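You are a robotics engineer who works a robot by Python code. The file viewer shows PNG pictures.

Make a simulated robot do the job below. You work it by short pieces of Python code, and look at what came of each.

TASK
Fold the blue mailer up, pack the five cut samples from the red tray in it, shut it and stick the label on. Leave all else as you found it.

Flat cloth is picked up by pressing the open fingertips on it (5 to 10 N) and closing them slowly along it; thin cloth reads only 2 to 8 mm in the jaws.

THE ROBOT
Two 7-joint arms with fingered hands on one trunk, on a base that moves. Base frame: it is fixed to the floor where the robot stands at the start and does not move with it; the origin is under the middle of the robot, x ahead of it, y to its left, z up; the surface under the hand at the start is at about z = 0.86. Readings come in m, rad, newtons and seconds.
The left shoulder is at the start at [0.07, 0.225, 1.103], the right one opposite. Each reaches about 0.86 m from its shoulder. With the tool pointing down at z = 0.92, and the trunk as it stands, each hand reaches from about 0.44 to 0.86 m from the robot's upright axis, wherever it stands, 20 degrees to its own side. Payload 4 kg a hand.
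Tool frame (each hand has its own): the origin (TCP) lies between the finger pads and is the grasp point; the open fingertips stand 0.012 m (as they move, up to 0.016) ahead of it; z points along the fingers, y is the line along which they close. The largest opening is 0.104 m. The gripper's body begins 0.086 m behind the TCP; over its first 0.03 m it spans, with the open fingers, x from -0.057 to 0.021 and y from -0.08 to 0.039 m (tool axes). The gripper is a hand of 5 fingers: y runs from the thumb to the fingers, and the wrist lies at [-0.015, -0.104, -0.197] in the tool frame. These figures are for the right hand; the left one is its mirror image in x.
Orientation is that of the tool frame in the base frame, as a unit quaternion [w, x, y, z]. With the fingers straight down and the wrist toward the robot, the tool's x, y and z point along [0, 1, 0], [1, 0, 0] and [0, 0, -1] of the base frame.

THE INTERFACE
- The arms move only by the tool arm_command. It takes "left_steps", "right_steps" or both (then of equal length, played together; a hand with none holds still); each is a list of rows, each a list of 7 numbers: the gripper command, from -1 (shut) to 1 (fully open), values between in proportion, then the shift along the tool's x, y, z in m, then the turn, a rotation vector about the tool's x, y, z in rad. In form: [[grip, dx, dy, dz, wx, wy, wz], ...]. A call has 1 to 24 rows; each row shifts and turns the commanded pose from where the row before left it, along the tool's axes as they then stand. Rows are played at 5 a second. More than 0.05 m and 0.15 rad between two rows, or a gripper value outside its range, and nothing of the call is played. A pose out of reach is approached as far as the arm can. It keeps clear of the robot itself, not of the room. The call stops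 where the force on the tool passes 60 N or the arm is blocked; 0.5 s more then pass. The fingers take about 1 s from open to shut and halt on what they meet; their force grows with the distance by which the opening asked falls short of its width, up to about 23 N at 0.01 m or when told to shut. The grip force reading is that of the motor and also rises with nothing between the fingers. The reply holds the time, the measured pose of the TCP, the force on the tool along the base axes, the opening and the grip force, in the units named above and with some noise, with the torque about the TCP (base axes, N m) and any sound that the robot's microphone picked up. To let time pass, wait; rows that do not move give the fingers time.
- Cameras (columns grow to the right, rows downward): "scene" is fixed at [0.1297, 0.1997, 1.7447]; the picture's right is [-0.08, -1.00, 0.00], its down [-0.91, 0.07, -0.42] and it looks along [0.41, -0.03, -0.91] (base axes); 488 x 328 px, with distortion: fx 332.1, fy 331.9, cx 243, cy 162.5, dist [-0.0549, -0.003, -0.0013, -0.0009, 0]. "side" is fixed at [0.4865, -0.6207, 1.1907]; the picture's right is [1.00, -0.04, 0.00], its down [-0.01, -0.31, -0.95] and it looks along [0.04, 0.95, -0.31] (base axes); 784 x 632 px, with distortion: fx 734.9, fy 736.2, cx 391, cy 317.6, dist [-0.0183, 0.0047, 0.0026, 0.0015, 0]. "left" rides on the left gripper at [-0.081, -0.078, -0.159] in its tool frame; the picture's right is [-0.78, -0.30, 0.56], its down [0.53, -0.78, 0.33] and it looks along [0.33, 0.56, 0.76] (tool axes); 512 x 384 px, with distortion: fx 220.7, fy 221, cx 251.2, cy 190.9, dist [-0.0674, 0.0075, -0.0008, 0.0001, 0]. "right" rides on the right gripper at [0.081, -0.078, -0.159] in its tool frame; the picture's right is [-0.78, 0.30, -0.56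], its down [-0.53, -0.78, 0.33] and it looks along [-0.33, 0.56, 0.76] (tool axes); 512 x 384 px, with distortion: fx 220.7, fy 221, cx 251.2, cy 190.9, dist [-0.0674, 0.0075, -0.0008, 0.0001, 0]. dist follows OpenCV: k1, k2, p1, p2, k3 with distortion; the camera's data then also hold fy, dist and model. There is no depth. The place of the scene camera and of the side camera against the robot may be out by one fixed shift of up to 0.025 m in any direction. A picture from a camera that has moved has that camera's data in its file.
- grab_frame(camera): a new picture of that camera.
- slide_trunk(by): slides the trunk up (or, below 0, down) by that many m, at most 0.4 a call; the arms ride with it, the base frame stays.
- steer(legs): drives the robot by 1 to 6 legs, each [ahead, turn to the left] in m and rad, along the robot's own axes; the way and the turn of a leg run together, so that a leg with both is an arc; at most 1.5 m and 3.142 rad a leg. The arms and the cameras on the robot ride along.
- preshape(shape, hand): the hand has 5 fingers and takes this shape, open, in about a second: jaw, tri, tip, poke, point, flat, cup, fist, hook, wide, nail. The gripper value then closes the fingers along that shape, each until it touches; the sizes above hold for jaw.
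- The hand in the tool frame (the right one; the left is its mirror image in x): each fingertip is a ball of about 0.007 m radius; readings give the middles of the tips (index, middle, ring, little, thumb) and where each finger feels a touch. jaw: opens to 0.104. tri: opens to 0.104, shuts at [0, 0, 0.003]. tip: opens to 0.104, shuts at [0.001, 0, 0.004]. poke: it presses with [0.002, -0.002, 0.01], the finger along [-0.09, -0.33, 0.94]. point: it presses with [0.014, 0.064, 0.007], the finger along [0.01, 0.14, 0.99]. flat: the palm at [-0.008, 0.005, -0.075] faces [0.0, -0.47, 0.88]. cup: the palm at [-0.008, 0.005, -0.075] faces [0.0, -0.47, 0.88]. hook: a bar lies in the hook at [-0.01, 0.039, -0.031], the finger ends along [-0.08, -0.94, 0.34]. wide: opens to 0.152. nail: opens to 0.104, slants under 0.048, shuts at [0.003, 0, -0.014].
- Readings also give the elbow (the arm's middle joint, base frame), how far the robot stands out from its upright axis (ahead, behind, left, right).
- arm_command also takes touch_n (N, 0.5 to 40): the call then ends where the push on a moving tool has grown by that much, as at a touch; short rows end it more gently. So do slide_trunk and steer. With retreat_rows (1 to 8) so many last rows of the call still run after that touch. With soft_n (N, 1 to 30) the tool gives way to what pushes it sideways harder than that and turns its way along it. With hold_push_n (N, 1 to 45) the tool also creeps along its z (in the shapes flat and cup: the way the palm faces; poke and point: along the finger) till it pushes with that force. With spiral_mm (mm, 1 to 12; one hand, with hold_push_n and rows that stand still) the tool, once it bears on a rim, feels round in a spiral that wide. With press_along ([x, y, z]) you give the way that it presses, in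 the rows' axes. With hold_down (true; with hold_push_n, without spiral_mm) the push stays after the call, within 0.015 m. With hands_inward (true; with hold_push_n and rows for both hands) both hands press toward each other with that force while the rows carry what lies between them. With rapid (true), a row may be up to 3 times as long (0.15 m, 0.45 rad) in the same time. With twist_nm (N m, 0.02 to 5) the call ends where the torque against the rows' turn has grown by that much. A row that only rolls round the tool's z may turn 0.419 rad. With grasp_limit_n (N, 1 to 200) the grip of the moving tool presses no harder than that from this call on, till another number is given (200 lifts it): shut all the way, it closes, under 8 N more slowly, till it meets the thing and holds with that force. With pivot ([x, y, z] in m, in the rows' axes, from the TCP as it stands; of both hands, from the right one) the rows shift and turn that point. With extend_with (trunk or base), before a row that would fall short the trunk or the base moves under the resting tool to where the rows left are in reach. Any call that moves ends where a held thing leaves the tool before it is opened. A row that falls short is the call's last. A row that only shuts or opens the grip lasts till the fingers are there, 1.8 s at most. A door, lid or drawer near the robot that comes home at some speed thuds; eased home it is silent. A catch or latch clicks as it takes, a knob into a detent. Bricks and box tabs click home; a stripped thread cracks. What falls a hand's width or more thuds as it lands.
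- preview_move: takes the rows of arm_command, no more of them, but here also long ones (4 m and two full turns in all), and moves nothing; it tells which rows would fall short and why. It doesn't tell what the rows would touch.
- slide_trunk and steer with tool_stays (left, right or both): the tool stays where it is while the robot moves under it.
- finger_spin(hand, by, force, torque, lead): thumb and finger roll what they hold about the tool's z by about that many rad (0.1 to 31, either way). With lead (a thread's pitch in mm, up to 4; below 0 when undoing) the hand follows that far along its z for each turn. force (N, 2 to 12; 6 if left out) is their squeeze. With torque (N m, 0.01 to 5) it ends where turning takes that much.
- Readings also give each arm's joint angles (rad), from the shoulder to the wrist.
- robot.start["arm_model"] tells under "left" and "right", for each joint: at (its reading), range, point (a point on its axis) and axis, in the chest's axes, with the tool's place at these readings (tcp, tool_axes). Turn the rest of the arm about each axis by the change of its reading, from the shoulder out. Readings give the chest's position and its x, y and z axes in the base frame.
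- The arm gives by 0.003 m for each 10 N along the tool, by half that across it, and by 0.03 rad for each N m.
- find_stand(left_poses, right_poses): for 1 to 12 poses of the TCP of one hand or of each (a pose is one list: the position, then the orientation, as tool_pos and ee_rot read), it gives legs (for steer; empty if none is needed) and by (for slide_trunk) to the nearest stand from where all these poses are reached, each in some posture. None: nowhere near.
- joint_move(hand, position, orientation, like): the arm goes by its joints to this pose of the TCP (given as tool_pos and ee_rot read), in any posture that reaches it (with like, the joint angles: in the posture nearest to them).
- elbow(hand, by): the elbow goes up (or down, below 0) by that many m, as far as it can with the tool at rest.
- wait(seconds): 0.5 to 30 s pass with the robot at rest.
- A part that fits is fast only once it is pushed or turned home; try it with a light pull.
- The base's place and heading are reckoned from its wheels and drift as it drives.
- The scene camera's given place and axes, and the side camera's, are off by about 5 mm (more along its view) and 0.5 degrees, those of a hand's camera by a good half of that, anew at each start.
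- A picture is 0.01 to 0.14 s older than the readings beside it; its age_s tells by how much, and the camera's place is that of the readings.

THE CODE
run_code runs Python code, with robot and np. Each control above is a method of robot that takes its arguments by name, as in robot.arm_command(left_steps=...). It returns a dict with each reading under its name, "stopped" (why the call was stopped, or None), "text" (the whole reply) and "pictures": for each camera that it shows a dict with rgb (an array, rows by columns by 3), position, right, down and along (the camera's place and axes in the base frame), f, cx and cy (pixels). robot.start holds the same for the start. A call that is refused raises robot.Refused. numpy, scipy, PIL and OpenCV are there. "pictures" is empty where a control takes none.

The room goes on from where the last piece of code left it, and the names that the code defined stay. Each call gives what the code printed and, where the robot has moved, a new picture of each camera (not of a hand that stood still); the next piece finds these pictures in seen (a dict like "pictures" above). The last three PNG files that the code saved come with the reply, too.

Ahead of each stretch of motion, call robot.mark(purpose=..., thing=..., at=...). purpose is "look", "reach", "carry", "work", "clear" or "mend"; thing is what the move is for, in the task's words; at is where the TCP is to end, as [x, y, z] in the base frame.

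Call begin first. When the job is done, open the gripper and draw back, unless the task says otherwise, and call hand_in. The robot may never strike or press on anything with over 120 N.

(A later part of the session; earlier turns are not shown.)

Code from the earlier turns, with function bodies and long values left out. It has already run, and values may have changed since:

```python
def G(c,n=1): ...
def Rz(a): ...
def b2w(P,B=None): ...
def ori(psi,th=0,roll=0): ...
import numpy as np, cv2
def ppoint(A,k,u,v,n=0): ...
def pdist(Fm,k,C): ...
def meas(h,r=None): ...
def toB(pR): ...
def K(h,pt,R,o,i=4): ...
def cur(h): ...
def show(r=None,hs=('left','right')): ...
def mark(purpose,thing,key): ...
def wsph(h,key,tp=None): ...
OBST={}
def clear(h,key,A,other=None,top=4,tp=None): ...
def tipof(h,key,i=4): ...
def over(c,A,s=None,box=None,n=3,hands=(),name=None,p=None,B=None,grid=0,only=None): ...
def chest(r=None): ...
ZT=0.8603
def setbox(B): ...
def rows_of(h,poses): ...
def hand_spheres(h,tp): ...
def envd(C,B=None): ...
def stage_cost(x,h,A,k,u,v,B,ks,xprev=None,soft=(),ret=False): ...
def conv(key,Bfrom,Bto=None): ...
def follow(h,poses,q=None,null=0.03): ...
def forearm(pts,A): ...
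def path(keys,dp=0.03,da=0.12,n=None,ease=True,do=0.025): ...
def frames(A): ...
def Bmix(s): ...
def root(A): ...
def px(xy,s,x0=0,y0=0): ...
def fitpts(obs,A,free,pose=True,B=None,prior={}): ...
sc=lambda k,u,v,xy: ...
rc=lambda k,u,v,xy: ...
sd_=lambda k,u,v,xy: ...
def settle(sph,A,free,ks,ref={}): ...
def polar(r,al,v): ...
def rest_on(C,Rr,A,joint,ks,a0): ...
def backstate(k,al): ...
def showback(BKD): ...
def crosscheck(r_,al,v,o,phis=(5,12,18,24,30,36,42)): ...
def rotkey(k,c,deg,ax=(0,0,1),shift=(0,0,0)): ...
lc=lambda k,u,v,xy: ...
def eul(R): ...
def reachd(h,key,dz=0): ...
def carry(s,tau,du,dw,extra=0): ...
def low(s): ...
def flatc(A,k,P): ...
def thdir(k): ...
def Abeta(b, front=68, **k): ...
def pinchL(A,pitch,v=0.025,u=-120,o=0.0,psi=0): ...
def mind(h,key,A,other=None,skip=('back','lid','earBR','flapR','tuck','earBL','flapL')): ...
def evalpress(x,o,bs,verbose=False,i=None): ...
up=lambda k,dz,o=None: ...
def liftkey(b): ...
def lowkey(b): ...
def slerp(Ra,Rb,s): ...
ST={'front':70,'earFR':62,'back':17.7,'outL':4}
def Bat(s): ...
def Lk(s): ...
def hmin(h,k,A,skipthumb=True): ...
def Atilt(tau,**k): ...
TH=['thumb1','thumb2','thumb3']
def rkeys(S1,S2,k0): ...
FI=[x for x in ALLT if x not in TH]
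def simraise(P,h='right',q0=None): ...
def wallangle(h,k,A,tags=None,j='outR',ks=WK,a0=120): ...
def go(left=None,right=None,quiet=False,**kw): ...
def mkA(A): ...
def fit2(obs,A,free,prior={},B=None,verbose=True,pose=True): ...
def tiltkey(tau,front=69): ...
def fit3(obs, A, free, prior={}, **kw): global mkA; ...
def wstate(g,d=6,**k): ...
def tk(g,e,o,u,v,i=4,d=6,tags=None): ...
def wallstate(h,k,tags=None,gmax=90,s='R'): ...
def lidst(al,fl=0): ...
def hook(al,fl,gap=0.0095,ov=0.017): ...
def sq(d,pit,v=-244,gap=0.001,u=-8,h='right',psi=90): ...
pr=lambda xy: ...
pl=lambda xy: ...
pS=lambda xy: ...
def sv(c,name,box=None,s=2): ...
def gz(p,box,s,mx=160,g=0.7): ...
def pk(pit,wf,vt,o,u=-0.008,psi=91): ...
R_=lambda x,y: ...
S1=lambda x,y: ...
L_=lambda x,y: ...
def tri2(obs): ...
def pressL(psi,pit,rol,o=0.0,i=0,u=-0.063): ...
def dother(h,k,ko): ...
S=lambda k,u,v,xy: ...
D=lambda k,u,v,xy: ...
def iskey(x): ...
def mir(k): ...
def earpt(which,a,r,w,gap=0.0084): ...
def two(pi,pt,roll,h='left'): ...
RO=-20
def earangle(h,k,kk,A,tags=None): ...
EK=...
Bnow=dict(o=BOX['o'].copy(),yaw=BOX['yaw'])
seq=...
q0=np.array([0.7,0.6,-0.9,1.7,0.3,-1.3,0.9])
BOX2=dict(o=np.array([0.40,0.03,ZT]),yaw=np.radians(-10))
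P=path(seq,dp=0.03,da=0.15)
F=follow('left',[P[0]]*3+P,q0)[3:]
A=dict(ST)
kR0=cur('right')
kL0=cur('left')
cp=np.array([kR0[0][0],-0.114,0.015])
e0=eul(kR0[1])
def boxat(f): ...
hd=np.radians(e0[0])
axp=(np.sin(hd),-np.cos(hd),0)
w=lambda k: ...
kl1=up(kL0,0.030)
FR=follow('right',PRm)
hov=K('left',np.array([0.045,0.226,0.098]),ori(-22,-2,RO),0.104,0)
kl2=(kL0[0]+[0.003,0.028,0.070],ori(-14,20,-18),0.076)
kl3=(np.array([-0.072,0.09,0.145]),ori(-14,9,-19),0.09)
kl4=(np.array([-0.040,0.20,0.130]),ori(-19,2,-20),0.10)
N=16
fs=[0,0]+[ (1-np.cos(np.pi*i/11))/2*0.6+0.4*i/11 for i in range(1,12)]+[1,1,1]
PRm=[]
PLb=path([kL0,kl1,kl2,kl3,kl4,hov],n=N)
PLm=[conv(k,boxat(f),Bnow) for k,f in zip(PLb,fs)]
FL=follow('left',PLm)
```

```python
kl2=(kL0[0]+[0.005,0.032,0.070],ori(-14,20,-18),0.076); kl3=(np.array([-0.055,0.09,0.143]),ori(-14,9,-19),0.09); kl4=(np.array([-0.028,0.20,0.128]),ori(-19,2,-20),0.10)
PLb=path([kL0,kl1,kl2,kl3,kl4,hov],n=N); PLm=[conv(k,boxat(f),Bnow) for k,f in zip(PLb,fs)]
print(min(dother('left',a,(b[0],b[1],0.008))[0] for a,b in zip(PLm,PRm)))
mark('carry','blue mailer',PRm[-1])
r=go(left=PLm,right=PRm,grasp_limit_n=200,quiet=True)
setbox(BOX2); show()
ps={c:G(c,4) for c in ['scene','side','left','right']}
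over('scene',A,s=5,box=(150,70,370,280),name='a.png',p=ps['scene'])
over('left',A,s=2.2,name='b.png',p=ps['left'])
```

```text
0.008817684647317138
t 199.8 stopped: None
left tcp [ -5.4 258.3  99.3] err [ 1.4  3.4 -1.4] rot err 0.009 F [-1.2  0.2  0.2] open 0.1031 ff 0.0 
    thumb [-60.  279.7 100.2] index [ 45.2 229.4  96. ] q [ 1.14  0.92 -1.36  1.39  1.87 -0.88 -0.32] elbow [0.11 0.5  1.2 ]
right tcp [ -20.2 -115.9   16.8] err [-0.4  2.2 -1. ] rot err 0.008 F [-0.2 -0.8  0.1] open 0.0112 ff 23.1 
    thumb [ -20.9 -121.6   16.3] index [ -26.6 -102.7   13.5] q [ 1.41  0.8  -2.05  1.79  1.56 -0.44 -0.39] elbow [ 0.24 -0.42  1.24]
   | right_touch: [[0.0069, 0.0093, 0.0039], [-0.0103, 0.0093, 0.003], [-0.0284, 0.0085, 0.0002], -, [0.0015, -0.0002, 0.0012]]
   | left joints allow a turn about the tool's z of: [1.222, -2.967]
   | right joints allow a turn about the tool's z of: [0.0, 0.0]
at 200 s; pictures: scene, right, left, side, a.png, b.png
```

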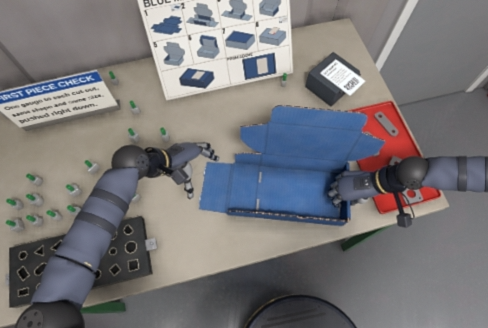

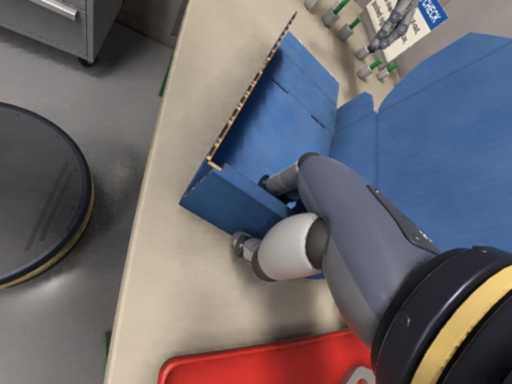

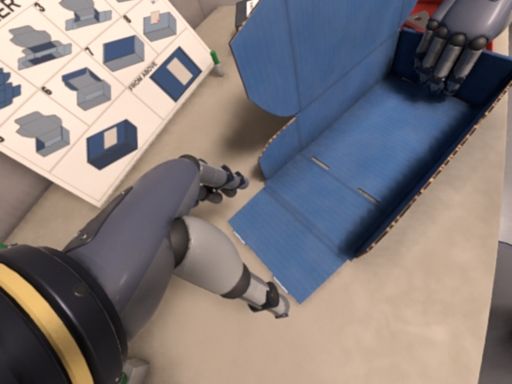

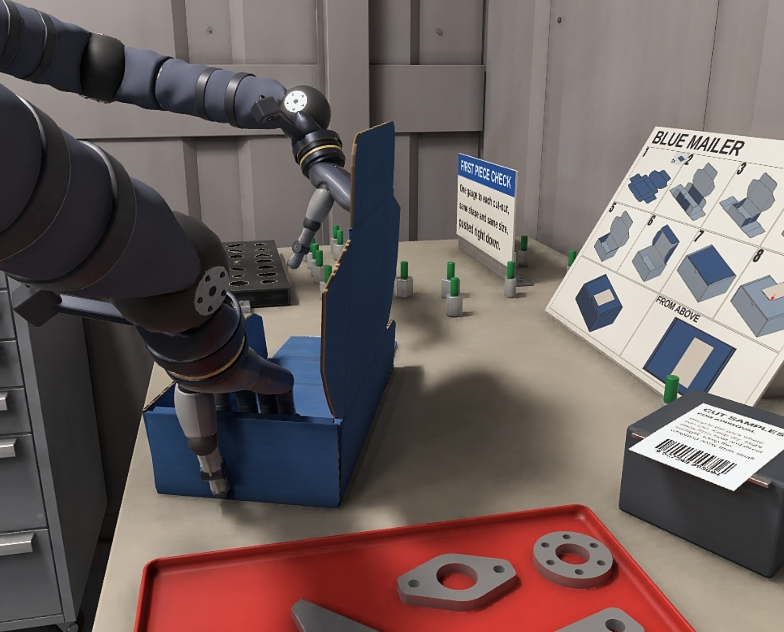

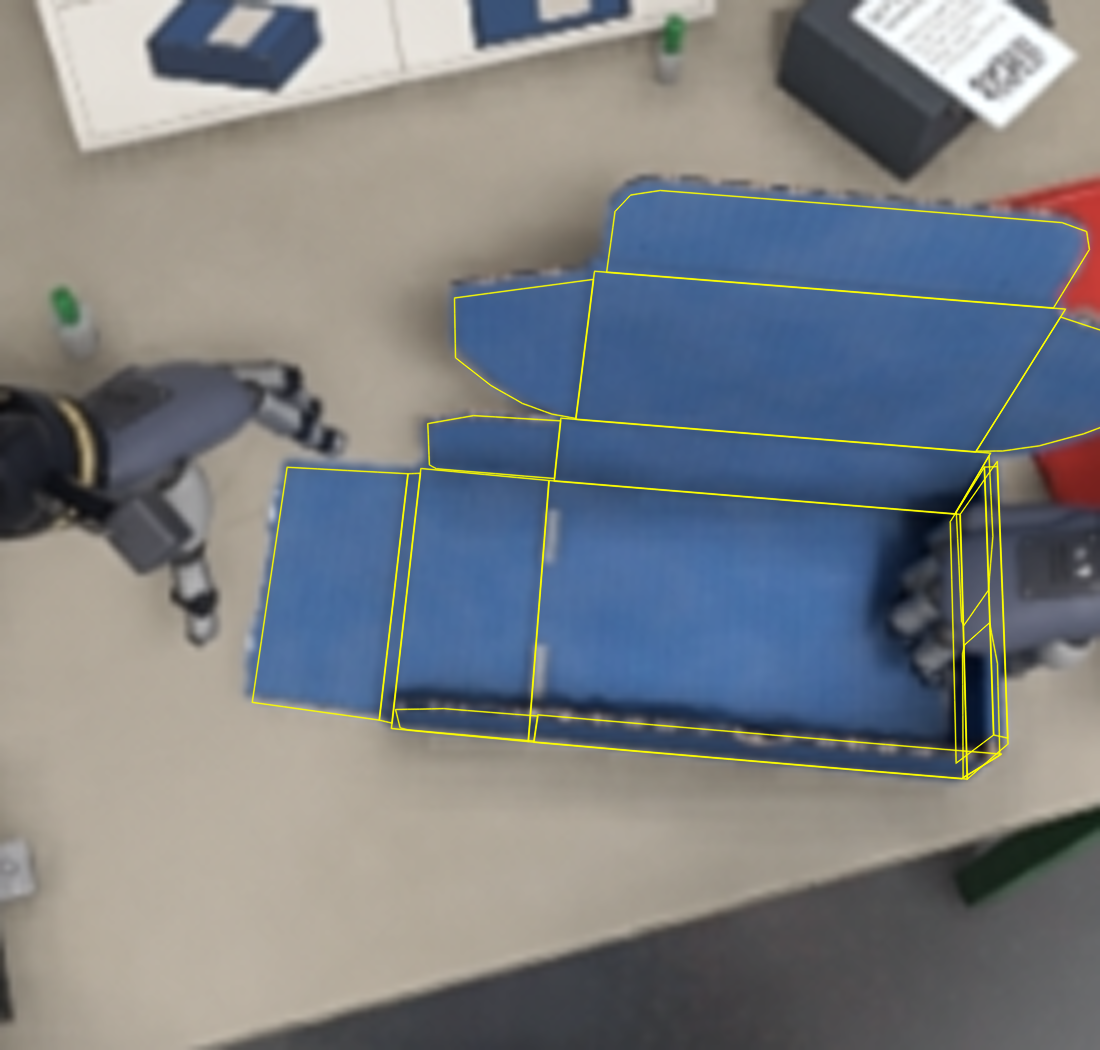

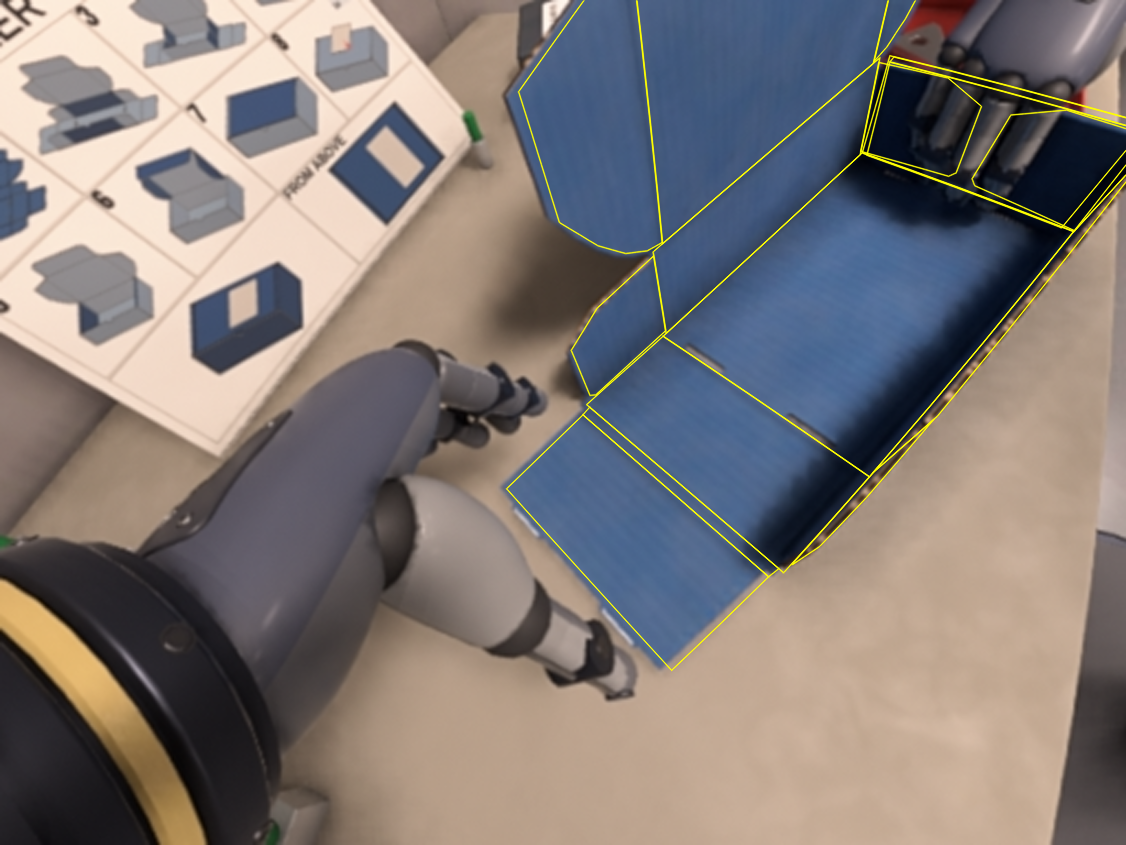

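```python
S=lambda k,u,v,xy:(ps['scene'],k,u,v,px(xy,5,150,70)); D0=lambda k,u,v,xy:(ps['side'],k,u,v,np.array(xy,float))
obs=[S('inL',70,268.5,(283,462)),S('inL',-70,268.5,(247,695)),S('base',40,111.5,(551,535)),S('base',-40,111.5,(540,672)),S('base',-78,-119,(968,781)),S('flapL',271,171,(452,284)),
 lc('inL',70,268.5,(502,484)),lc('inL',-70,268.5,(667,668)),lc('base',40,111.5,(706,357)),lc('base',-40,111.5,(812,428)),lc('flapL',271,171,(505,93)),lc('earBL',132,187,(569,349)),
 D0('base',-78,-119,(158,492)),D0('base',78,-119,(339,506)),D0('front',-150,-115,(143,411)),D0('tuck',348,101.5,(395,134)),D0('tuck',348,-101.5,(352,155))]
A2,B2=fit2(obs,{**A,'earBL':0},['back','lid','flapL','front','outL','earBL'],prior={'back':(86,1),'outL':(2,2),'earBL':(0,3),'flapL':(2,2)})
setbox(B2); ST.update({k:round(float(A2[k]),1) for k in ['back','lid','flapL','front','outL']}); A=dict(ST); print(ST)
kL0=cur('left')
PE1=path([kL0,(EK[0][0]+[-0.022,0.012,0.012],EK[0][1],0.104)]+EK[:5],dp=0.018,da=0.08)
for k in PE1:
    b,t=earangle('left',k,'earBL',ST,FI) if tipof('left',k,0)[1]<0.19 else (0,None); b=max(b,0)
    print(np.round(k[0]*1e3),eul(k[1]),round(k[2],3),'ix',np.round(tipof('left',k,0)*1e3),b,t,clear('left',k,{**ST,'earBL':b},None,top=4))
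```

```text
{'back': 86.1, 'lid': 1.5, 'flapL': 1.9, 'front': 85.2, 'outL': 1.7, 'earBL': 1.2} o [0.4015 0.0321 0.8603] yaw -10.56 res [ 0.3 -0.4  0.  -0.1  0.2  0.4  0.   0.  -1.  -0.2 -0.   0.4 -0.7  0.8 -2.5  0.1  0.2  0.2 -0.2  0.7  0.1 -1.4 -0.7  0.6 -2.   1.4  0.6  2.3  0.   0.1 -2.3  5.6  0.7
  7.5  0.1 -0.1  0.4 -0.1]
{'front': 85.2, 'earFR': 90, 'back': 86.1, 'outL': 1.7, 'lid': 1.5, 'flapR': 3, 'earBR': 90, 'topR': 90, 'inR': 90, 'outR': 90, 'tuck': 0, 'flapL': 1.9}
[ -4. 252.  94.] [-21.6  -2.5 -20. ] 0.104 ix [ 48. 223.  91.] 0 None earBL/index3 49 flapL/index2 64 earBL/middle2 64 flapL/index3 65
[  9. 250.  83.] [-21.8  -3.4 -20. ] 0.104 ix [ 61. 221.  78.] 0 None earBL/index3 34 earBL/index2 49 inL/ring3 56 flapL/index1 60
[ 23. 246.  72.] [-22.  -4. -20.] 0.104 ix [ 74. 217.  67.] 0 None earBL/index3 22 earBL/index2 36 inL/middle3 47 table/ring3 51
[ 38. 241.  63.] [-22.  -4. -20.] 0.104 ix [ 89. 212.  59.] 0 None earBL/index3 19 earBL/index2 28 table/ring3 42 inL/middle3 44
[ 50. 232.  56.] [-22.  -4. -20.] 0.104 ix [101. 202.  52.] 0 None earBL/index3 17 earBL/index2 23 table/ring3 35 inL/thumb3 44
[ 45. 215.  53.] [-22.   -4.4 -20. ] 0.104 ix [ 96. 185.  48.] 0 None earBL/index3 8 earBL/index2 10 table/ring3 31 flapL/index1 34
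[ 32. 205.  53.] [-21.8  -5.8 -20. ] 0.104 ix [ 83. 175.  47.] 4.0 index3 earBL/index3 -1 earBL/index2 -1 flapL/index1 25 table/ring3 30
[ 15. 204.  56.] [-21.3  -7.8 -20. ] 0.104 ix [ 66. 174.  48.] 21.0 index3 earBL/index3 -1 earBL/index2 1 outL/middle3 27 topL/middle3 27
[ -2. 200.  60.] [-20.5 -10.4 -20. ] 0.104 ix [ 49. 170.  49.] 37.0 index3 earBL/index3 -1 earBL/index2 3 inL/ring3 27 topL/ring3 27
[-15. 188.  64.] [-18.9 -13.3 -19.9] 0.104 ix [ 35. 159.  50.] 53.0 index3 earBL/index3 -0 earBL/index2 3 earFL/thumb3 25 outL/ring3 27
[-26. 174.  66.] [-16.4 -14.5 -20.1] 0.104 ix [ 25. 147.  51.] 67.0 index3 earBL/index3 -0 earBL/index2 4 earFL/thumb3 16 outL/ring3 29
[-34. 159.  67.] [-11.9 -15.2 -20. ] 0.104 ix [ 19. 136.  52.] 78.0 index3 earBL/index3 -0 earBL/index2 3 earFL/thumb3 10 earFL/thumb2 25
[-36. 152.  67.] [ -9.6 -15.3 -20. ] 0.104 ix [ 17. 131.  52.] 82.0 index3 earBL/index3 -1 earBL/index2 3 earFL/thumb3 7 earFL/thumb2 21
at 200 s; pictures: none, as the robot has not moved
```

```python
mark('work','left back ear of the blue mailer',PE1[-1])
r=go(left=PE1)
ps={c:G(c,3) for c in ['scene','left']}
A={**ST,'earBL':82}
over('left',A,s=2.2,name='b.png',p=ps['left'])
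over('scene',A,s=5,box=(150,70,370,280),name='a.png',p=ps['scene'])
```

```text
t 202.8 stopped: None
left tcp [-35.2 152.7  67.8] err [1.2 0.4 0.8] rot err 0.010 F [-0.1  0.7 -0.3] open 0.1032 ff 0.0 
    thumb [-90.8 165.7  81.1] index [ 16.4 131.7  53.6] q [ 1.23  0.81 -1.58  1.61  1.52 -0.85  0.36] elbow [0.14 0.47 1.21]
   | left_touch: [[-0.0124, 0.0591, 0.0054], -, -, -, -]
   | right_touch: [[0.0036, 0.008, 0.0031], [-0.0107, 0.0088, 0.003], [-0.0273, 0.0083, 0.0004], [-0.0431, 0.0102, -0.0119], [0.0004, -0.001, 0.0007]]
   | left joints allow a turn about the tool's z of: [1.745, -2.793]
at 203 s; pictures: scene, left, side, b.png, a.png
```

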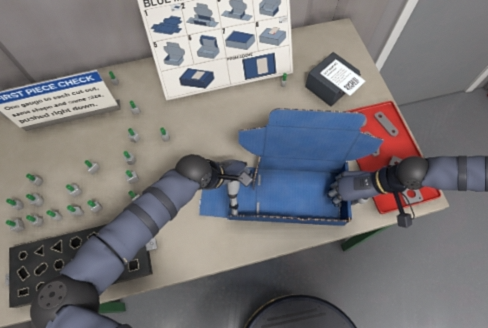

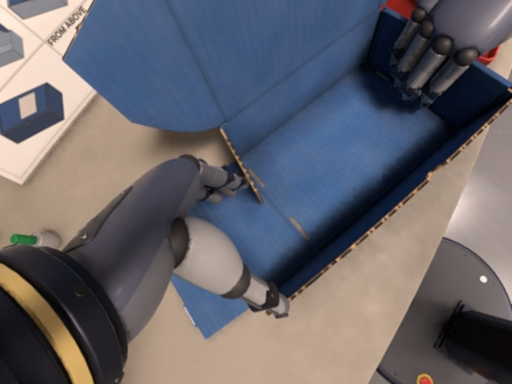

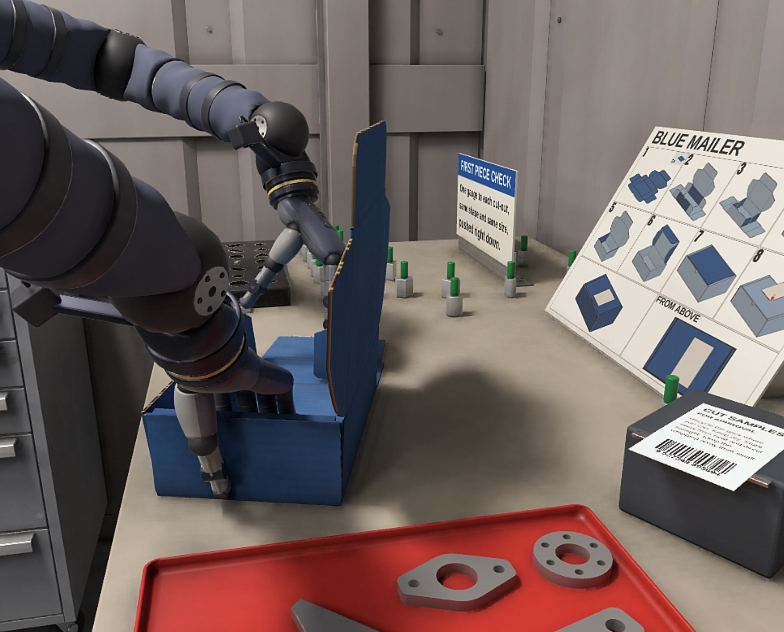

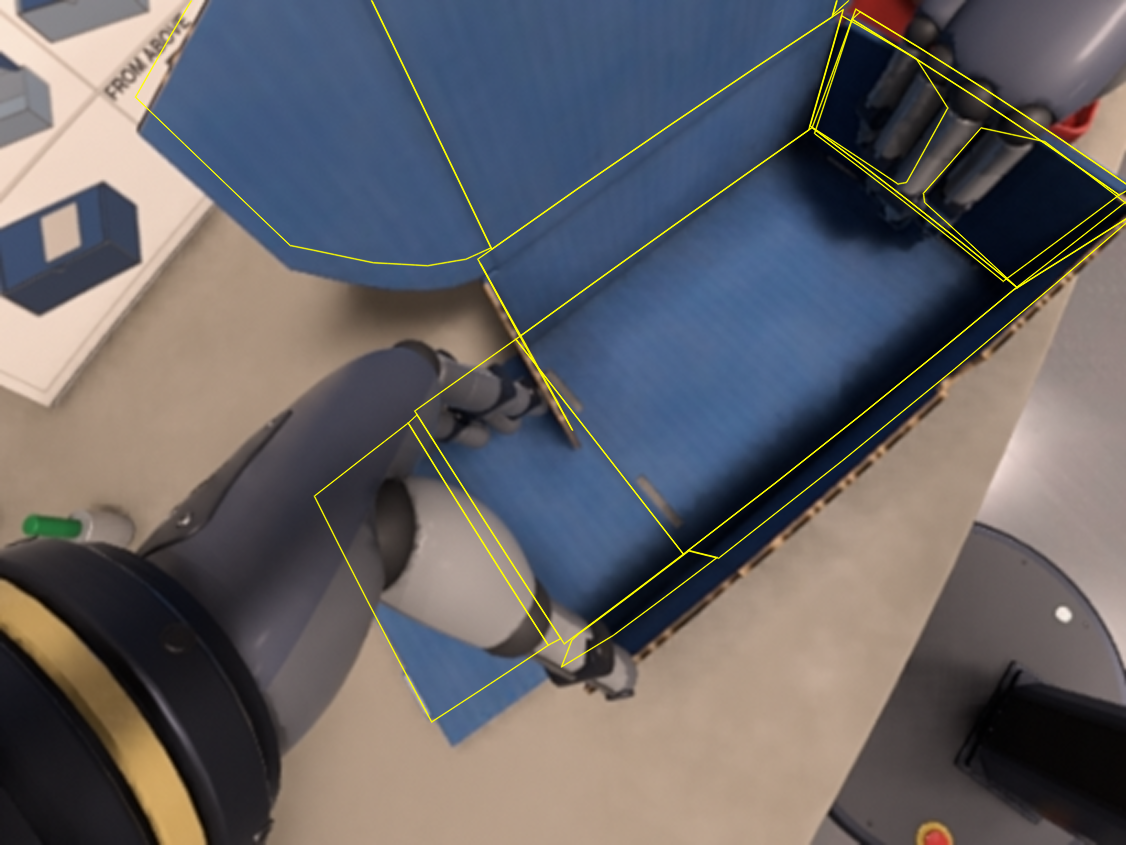

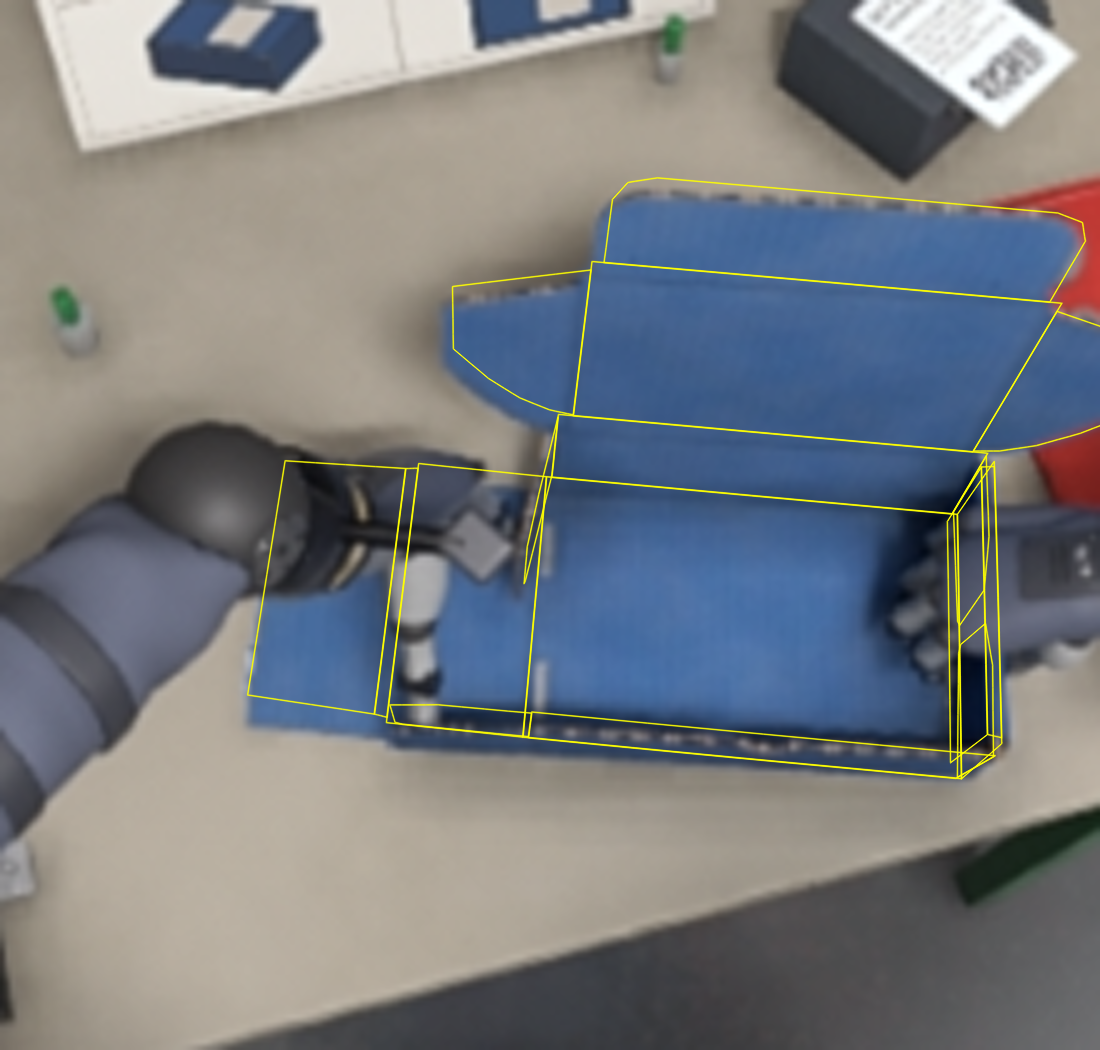

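```python
obs=[S('inL',-70,268.5,(247,726)),S('base',40,111.5,(547,549)),S('base',-40,111.5,(541,686)),S('base',-78,-119,(968,781)),S('flapL',271,171,(443,304)),S('earFL',-84,187,(390,748)),
 lc('inL',-70,268.5,(452,746)),lc('base',40,111.5,(565,392)),lc('base',-40,111.5,(660,501)),lc('flapL',271,171,(138,128)),lc('flapL',213,171,(290,268)),lc('earBL',132,187,(577,447)),lc('earBL',147,115,(487,285)),lc('front',-150,0,(943,386))]
A2,B2=fit2(obs,{**A},['lid','flapL','front','earBL'],prior={'front':(85.3,1),'flapL':(2,2)})
setbox(B2); ST['lid']=round(A2['lid'],1)
kL0=cur('left'); print(np.round(tipof('left',kL0)*1e3,1),np.round(tipof('left',kL0,0)*1e3,1))
print(np.round(ppoint(ST,'earFL',-146,165)*1e3,1))
```

```text
{'lid': 2.4, 'flapL': -1.0, 'front': 85.4, 'earBL': 85.8} o [0.3947 0.0342 0.8603] yaw -8.82 res [ -0.3  -0.8   0.    0.9  -0.3   0.9  -0.5   1.2  -0.1   0.3   0.9  -0.6  -1.3   1.2   1.    0.1   0.2   0.9  -2.1  -0.2   1.2   0.6  -0.9 -17.4  -0.6  -1.7  12.9  -3.1
   0.1  -1.5]
[-80.2 168.2  79.8] [ 27.9 129.7  51.7]
[-82.8 165.   70.2]
at 203 s; pictures: none, as the robot has not moved
```

```python
ka=two(np.array([0.0165,0.129,0.052]),np.array([-0.097,0.158,0.080]),RO)
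kb=two(np.array([0.017,0.129,0.050]),np.array([-0.099,0.157,0.051]),RO)
kc=two(earpt('B',80,61,45),earpt('F',30,50,44),RO)
kd=K('left',earpt('B',80,52,44),ori(-4,1,RO),0.051,0); ke=K('left',earpt('B',130,55,44),ori(5,0,RO),0.051,0)
PE2=[ka]+path([ka,kb,kc,kd,ke],dp=0.014,da=0.07,do=0.012)
for k in PE2:
    b,t=earangle('left',k,'earBL',ST,FI); f,t2=earangle('left',k,'earFL',ST,TH)
    print(np.round(k[0]*1e3),eul(k[1]),round(k[2],3),'th',np.round(tipof('left',k)*1e3),'ix',np.round(tipof('left',k,0)*1e3),b,t,f,t2,clear('left',k,{**ST,'earBL':b+2,'earFL':max(0,f+2)},None,top=8).count('flapL'),hmin('left',k,{**ST,'earBL':150,'earFL':150}))
```

```text
[-38. 147.  67.] [ -6.1 -15.  -20. ] 0.104 th [-95. 157.  79.] ix [ 16. 129.  52.] 85.0 index3 -5 None 0 (np.float64(0.02969499493670737), 'outL')
[-39. 147.  65.] [ -6.6 -12.9 -20. ] 0.104 th [-96. 157.  75.] ix [ 17. 129.  52.] 84.0 index3 -5 None 0 (np.float64(0.029488109566462428), 'outL')
[-39. 147.  60.] [ -7.5  -8.8 -20.1] 0.104 th [-97. 157.  67.] ix [ 17. 129.  51.] 84.0 index3 -5 None 0 (np.float64(0.029210228243800384), 'outL')
[-40. 146.  55.] [ -8.7  -4.7 -20.1] 0.104 th [-98. 156.  58.] ix [ 17. 129.  50.] 84.0 index3 0.0 thumb3 0 (np.float64(0.029134260579136182), 'outL')
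[-39. 147.  51.] [-10.7  -0.7 -20. ] 0.103 th [-97. 157.  50.] ix [ 17. 129.  50.] 84.0 index3 5.0 thumb2 0 (np.float64(0.02946373012041233), 'outL')
[-31. 149.  51.] [-13.4   0.6 -20. ] 0.092 th [-83. 161.  48.] ix [ 19. 131.  50.] 83.0 index3 12.0 thumb2 0 (np.float64(0.028840306617953778), 'outL')
[-23. 151.  50.] [-15.1   1.4 -20. ] 0.08 th [-69. 163.  47.] ix [ 21. 133.  50.] 80.0 index3 24.0 thumb3 1 (np.float64(0.028283777346011573), 'outL')
[-15. 151.  50.] [-14.3   1.8 -20. ] 0.068 th [-55. 160.  46.] ix [ 24. 135.  50.] 78.0 index3 39.0 thumb3 1 (np.float64(0.0276042096087447), 'outL')
[ -8. 148.  50.] [-10.4   1.6 -20. ] 0.059 th [-44. 154.  46.] ix [ 27. 135.  49.] 77.0 index3 52.0 thumb3 1 (np.float64(0.02674075950086549), 'outL')
[ -3. 145.  49.] [ -6.4   1.2 -20. ] 0.053 th [-36. 147.  46.] ix [ 29. 134.  49.] 78.0 index3 62.0 thumb3 1 (np.float64(0.02617395733220169), 'outL')
[ -1. 137.  49.] [ -2.4   0.8 -20. ] 0.051 th [-34. 138.  47.] ix [ 31. 129.  49.] 83.0 index3 73.0 thumb3 1 (np.float64(0.025986950607376783), 'outL')
[ -1. 124.  49.] [  0.9   0.5 -20. ] 0.051 th [-33. 123.  47.] ix [ 32. 118.  48.] 97.0 index3 91.0 thumb3 1 (np.float64(0.023084165075219376), 'flapL')
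[ -1. 110.  50.] [  2.9   0.3 -20. ] 0.051 th [-33. 108.  47.] ix [ 32. 105.  48.] 112.0 index3 109.0 thumb3 1 (np.float64(0.021165108068639277), 'flapL')
[-0. 97. 50.] [  4.4   0.1 -20. ] 0.051 th [-33.  93.  47.] ix [33. 93. 48.] 125.0 index3 125.0 thumb3 1 (np.float64(0.017094741212484044), 'earBL')
[-0. 90. 50.] [  5.   0. -20.] 0.051 th [-33.  86.  47.] ix [33. 86. 49.] 132.0 index2 132.0 thumb2 1 (np.float64(0.013878003700932194), 'earBL')
at 203 s; pictures: none, as the robot has not moved
```

```python
mark('work','left ears of the blue mailer',PE2[-1])
r=go(left=PE2)
ps={c:G(c,3) for c in ['scene','left']}
A={**ST,'earBL':130,'earFL':130}
over('left',A,s=2.2,name='b.png',p=ps['left'])
```

```text
t 205.3 stopped: stopped in row 11 (left hand): the held thing left the tool; the commanded pose is now the measured one
left tcp [ -7.1 147.2  48. ] err [0. 0. 0.] rot err 0.000 F [0.2 0.4 0.3] open 0.0525 ff 0.1 
    thumb [-45.3 151.8  44.6] index [ 23.4 135.6  46.9] q [ 1.15  0.89 -1.63  1.73  1.12 -0.51  0.69] elbow [0.12 0.49 1.2 ]
   | right_touch: [[0.0071, 0.0099, 0.0036], [-0.0104, 0.0057, 0.0016], -, -, [0.0021, -0.001, 0.0012]]
   | left joints allow a turn about the tool's z of: [0.0, -2.793]
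   | stopped in row 11 (left hand): the held thing left the tool; the commanded pose is now the measured one
at 205 s; pictures: scene, left, side, b.png
```

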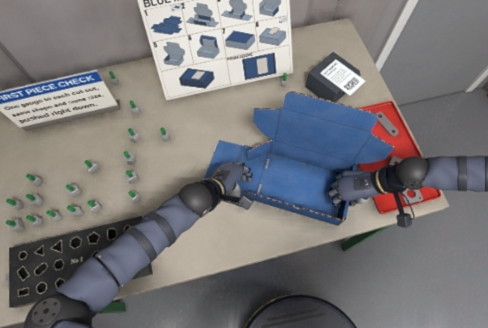

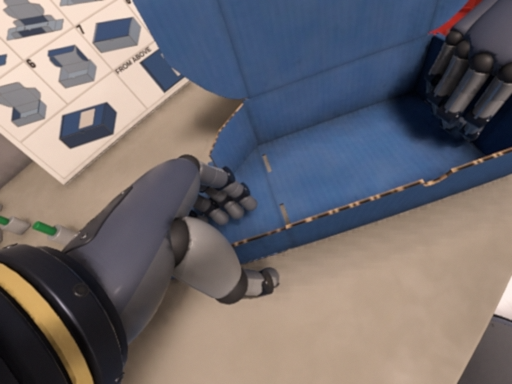

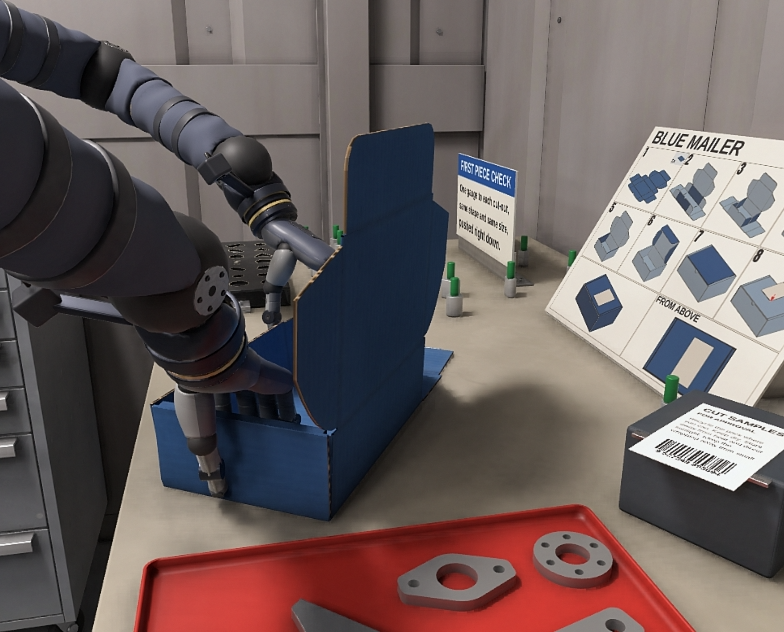

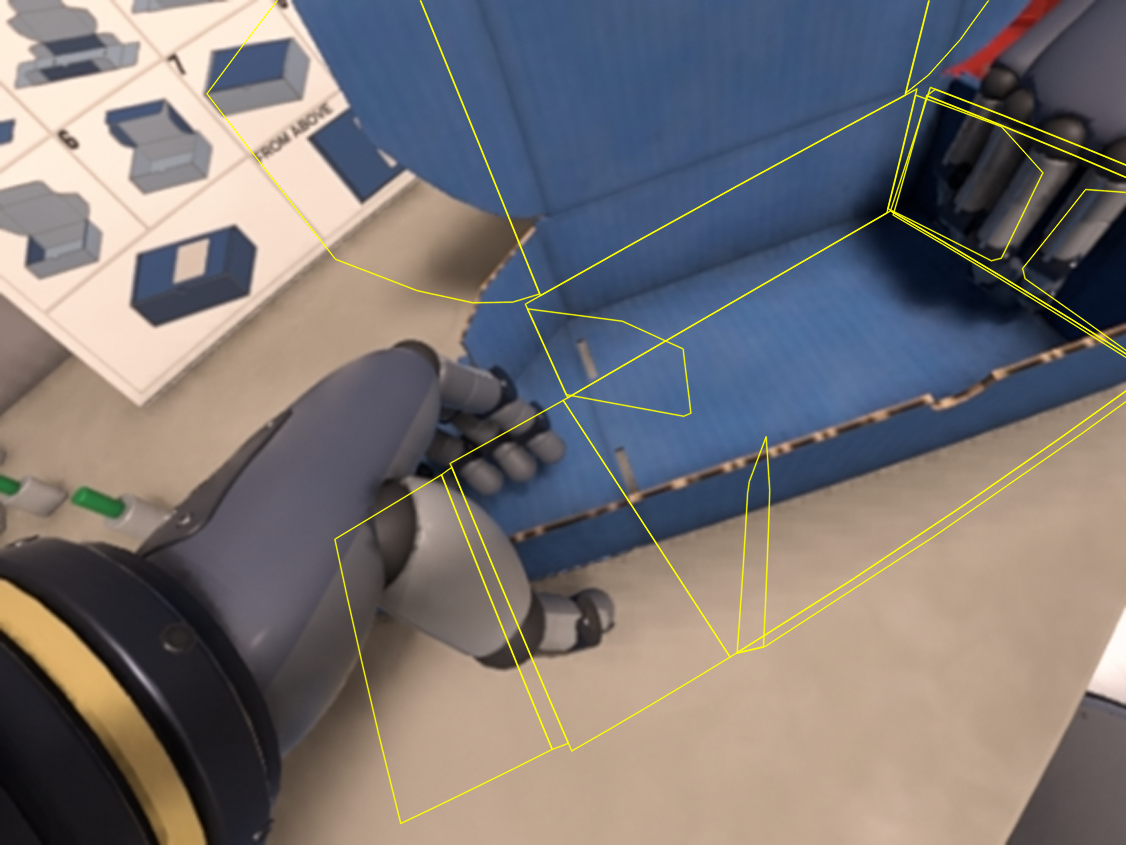

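```python
ps={c:G(c,4) for c in ['scene','side','left']}
obs=[lc('base',40,111.5,(586,358)),lc('base',-40,111.5,(626,472)),lc('earBL',147,115,(535,222)),lc('earBL',132,187,(463,343)),D0('base',-78,-119,(163,485)),D0('base',78,-119,(329,520)),D0('front',-150,-115,(150,403)),D0('inL',70,268.5,(454,351)),D0('back',150,-115,(329,433))]
A2,B2=fit2(obs,{**ST,'earBL':40},['earBL'])
setbox(B2); A={**ST,'earBL':A2['earBL']}
over('scene',A,s=5,box=(170,70,390,280),name='a.png',p=ps['scene'])
over('left',A,s=2.2,name='b.png',p=ps['left'])
show(); print(eul(cur('left')[1]),eul(cur('right')[1]),cur('left')[2])
```

```text
{'earBL': 44.2} o [0.4221 0.0237 0.8603] yaw -22.85 res [ 0.3  0.3 -0.2  0.7 -0.3  1.1  0.3 -2.5 -1.3 -1.1 -0.9  0.8  1.  -0.2 -0.  -1.5  3.4  1.9]
t 205.3 stopped: stopped in row 11 (left hand): the held thing left the tool; the commanded pose is now the measured one
left tcp [-72.  140.1  48. ] err [0. 0. 0.] rot err 0.000 F [0.1 0.5 0.3] open 0.0525 ff 0.1 
    thumb [-110.1  135.3   44.6] index [-39.6 136.3  46.9] q [ 1.15  0.89 -1.63  1.73  1.12 -0.51  0.69] elbow [0.12 0.49 1.2 ]
right tcp [ -16.6 -120.2   16.9] err [-0.8  2.1 -0.9] rot err 0.007 F [ 0.  -0.6  0.2] open 0.011 ff 22.8 
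    thumb [ -18.5 -127.1   16.8] index [ -25.5 -108.1   12.4] q [ 1.44  0.79 -2.07  1.8   1.57 -0.42 -0.38] elbow [ 0.25 -0.42  1.25]
   | right_touch: [[0.0071, 0.0099, 0.0036], [-0.0104, 0.0057, 0.0016], -, -, [0.0021, -0.001, 0.0012]]
   | left joints allow a turn about the tool's z of: [0.0, -2.793]
   | stopped in row 11 (left hand): the held thing left the tool; the commanded pose is now the measured one
[  5.    1.  -20.2] [102.1  -2.   -0. ] 0.051
at 205 s; pictures: a.png, b.png
```

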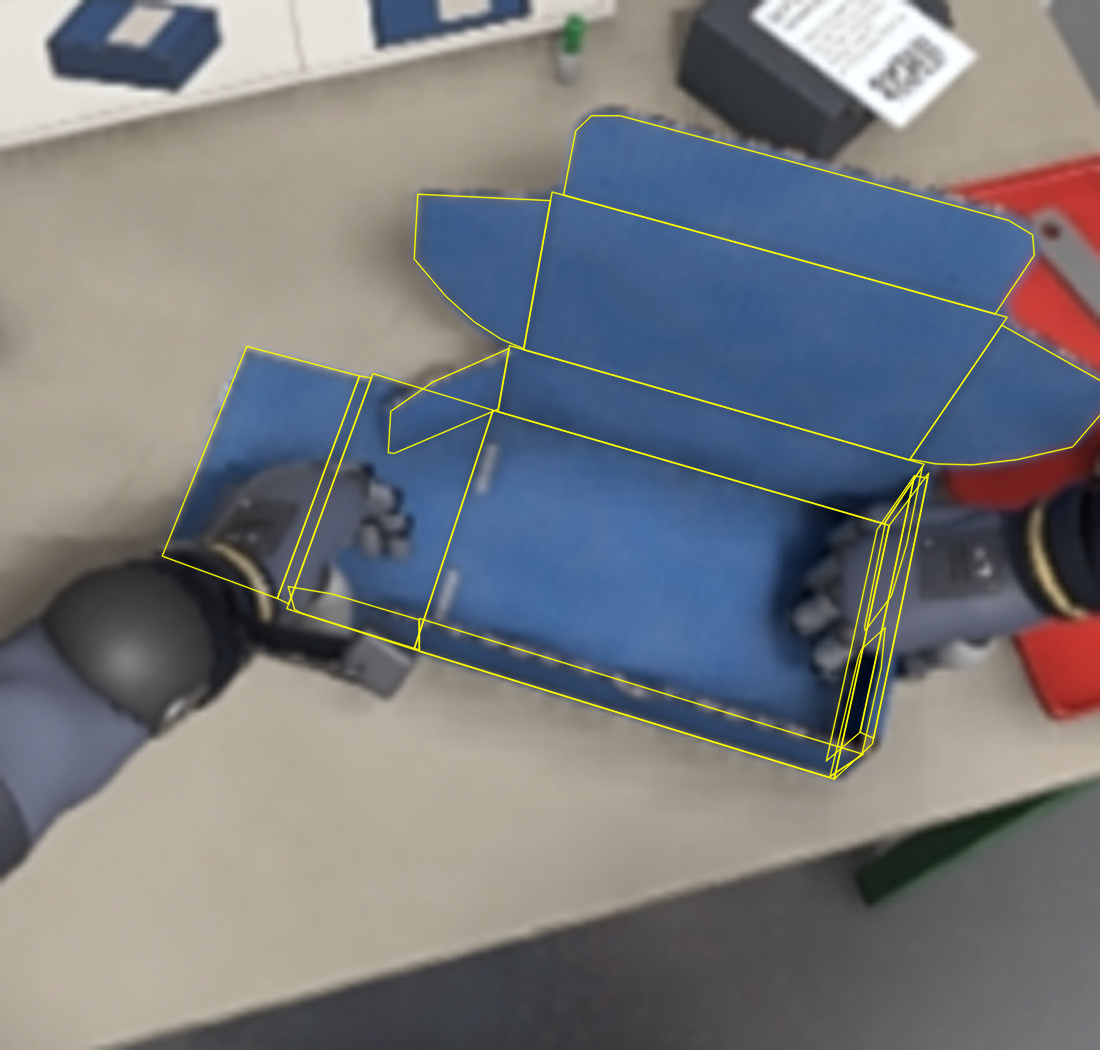

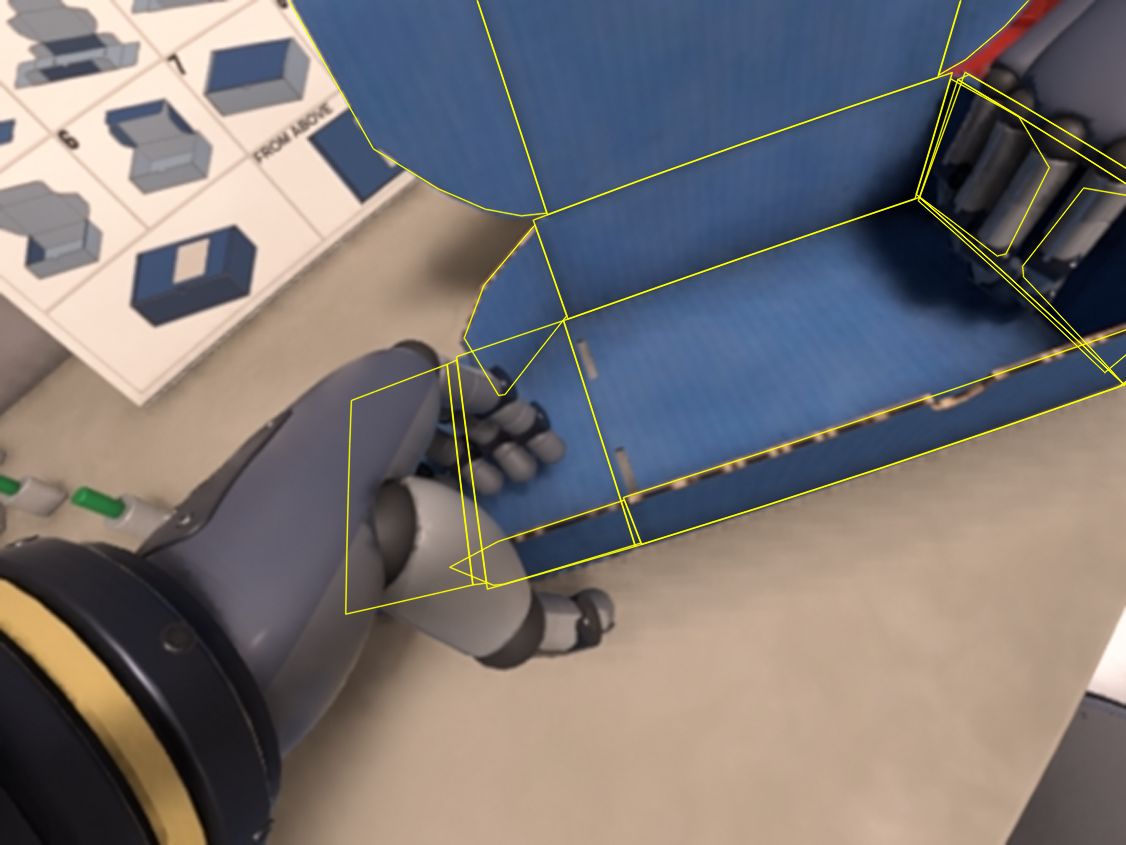

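```python
kL0=cur('left'); OO=0.066
def thk(a,r,psi,pit=1,o=OO,w=44): return K('left',earpt('F',a,r,w),ori(psi,pit,RO),o,4)
ks=[kL0,K('left',np.array([-0.099,0.168,0.046]),ori(8,1,RO),OO,4),thk(0,57,10),thk(28,57,16),thk(52,55,19),thk(66,50,9),thk(90,41,4),thk(130,47,5)]
PE3=path(ks,dp=0.015,da=0.07,do=0.012)
for k in PE3:
    b,t=earangle('left',k,'earBL',ST,FI); f,t2=earangle('left',k,'earFL',ST,TH)
    C,Rr,T=wsph('left',k); db=(pdist(frames({**ST,'earBL':44}),'earBL',C)[0]-Rr).min()
    print(np.round(k[0]*1e3),eul(k[1]),round(k[2],3),'th',np.round(tipof('left',k)*1e3),'ix',np.round(tipof('left',k,0)*1e3),b,t,f,t2,'dB44 %.0f'%(db*1e3),'%.0f %s'%(hmin('left',k,{**ST,'earBL':175,'earFL':175})[0]*1e3,hmin('left',k,{**ST,'earBL':175,'earFL':175})[1]))
```

```text
[-72. 148.  48.] [  5.1   1.  -20.2] 0.055 th [-106.  143.   45.] ix [-36. 144.  48.] -5 None -5 None dB44 45 25 outL
[-68. 162.  49.] [  6.1   1.  -20.1] 0.062 th [-105.  157.   46.] ix [-29. 159.  48.] -5 None -5 None dB44 43 25 topL
[-60. 174.  49.] [  7.9   1.  -20. ] 0.066 th [-99. 168.  46.] ix [-19. 173.  48.] -5 None -5 None dB44 37 25 inL
[-47. 180.  47.] [ 10.7   1.  -20. ] 0.066 th [-86. 172.  45.] ix [ -6. 181.  47.] -5 None 3.0 thumb3 dB44 29 23 inL
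[-32. 181.  49.] [ 14.1   1.  -20. ] 0.066 th [-71. 170.  46.] ix [  8. 185.  48.] -5 None 18.0 thumb3 dB44 19 24 inL
[-18. 180.  50.] [ 17.1   1.  -20. ] 0.066 th [-55. 167.  47.] ix [ 23. 185.  50.] -5 None 34.0 thumb3 dB44 13 26 inL
[ -6. 171.  51.] [ 18.9   1.  -20. ] 0.066 th [-43. 157.  48.] ix [ 34. 178.  51.] 40.0 index3 50.0 thumb3 dB44 3 27 inL
[ -1. 162.  52.] [ 15.9   1.  -20. ] 0.066 th [-39. 150.  49.] ix [ 39. 166.  51.] 46.0 index3 58.0 thumb3 dB44 -2 28 inL
[  0. 156.  52.] [ 11.9   1.  -20. ] 0.066 th [-39. 147.  49.] ix [ 41. 158.  51.] 50.0 index3 62.0 thumb3 dB44 -7 28 topL
[  1. 147.  52.] [  7.9   1.  -20. ] 0.066 th [-39. 141.  49.] ix [ 41. 146.  51.] 61.0 index3 68.0 thumb3 dB44 -9 27 flapL
[  0. 133.  52.] [  4.4   1.  -20. ] 0.066 th [-40. 129.  49.] ix [ 40. 129.  51.] 81.0 index3 82.0 thumb3 dB44 -8 24 flapL
[ -0. 118.  52.] [  4.   1. -20.] 0.066 th [-40. 114.  49.] ix [ 40. 114.  51.] 103.0 index3 104.0 thumb3 dB44 -9 19 flapL
[  0. 103.  52.] [  4.4   1.  -20. ] 0.066 th [-40.  99.  49.] ix [ 41. 100.  51.] 124.0 index3 124.0 thumb3 dB44 -8 17 flapL
[ 0. 96. 52.] [  5.   1. -20.] 0.066 th [-39.  91.  49.] ix [41. 93. 51.] 132.0 index3 132.0 thumb3 dB44 -5 17 flapL
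at 205 s; pictures: none, as the robot has not moved
```

```python
kR0=cur('right'); kRd=up(kR0,-0.010)
mark('mend','left front ear of the blue mailer',PE3[6])
r=go(left=PE3[:7],right=[up(kR0,-0.005),kRd])
ps={c:G(c,3) for c in ['scene','left']}
A={**ST,'earBL':44,'earFL':50}
over('left',A,s=2.2,name='b.png',p=ps['left'])
```

```text
t 207.9 stopped: None
left tcp [ -6.4 172.2  52. ] err [-0.3  1.5  0.7] rot err 0.011 F [-0.7  0.4  0.3] open 0.0664 ff 0.0 
    thumb [-44.4 157.7  48.4] index [ 33.3 178.5  51.2] q [ 1.13  0.74 -1.53  1.54  0.95 -0.6   0.96] elbow [0.15 0.46 1.18]
right tcp [ -15.3 -121.5   15.6] err [0.6 0.8 7.8] rot err 0.013 F [ 0.5 -3.6 15.6] open 0.0122 ff 23.3 
    thumb [ -17.  -127.2   15.1] index [ -24.2 -109.4   11.2] q [ 1.43  0.79 -2.06  1.79  1.57 -0.42 -0.39] elbow [ 0.24 -0.42  1.24]
   | left_touch: [-, -, -, -, [-0.0061, -0.0387, 0.004]]
   | right_touch: [[0.006, 0.0098, 0.0044], [-0.0094, 0.0072, 0.0019], -, -, [0.0015, -0.0001, 0.0011]]
   | left joints allow a turn about the tool's z of: [0.175, -2.443]
   | right joints allow a turn about the tool's z of: [0.0, 0.0]
at 208 s; pictures: scene, left, side, b.png
```

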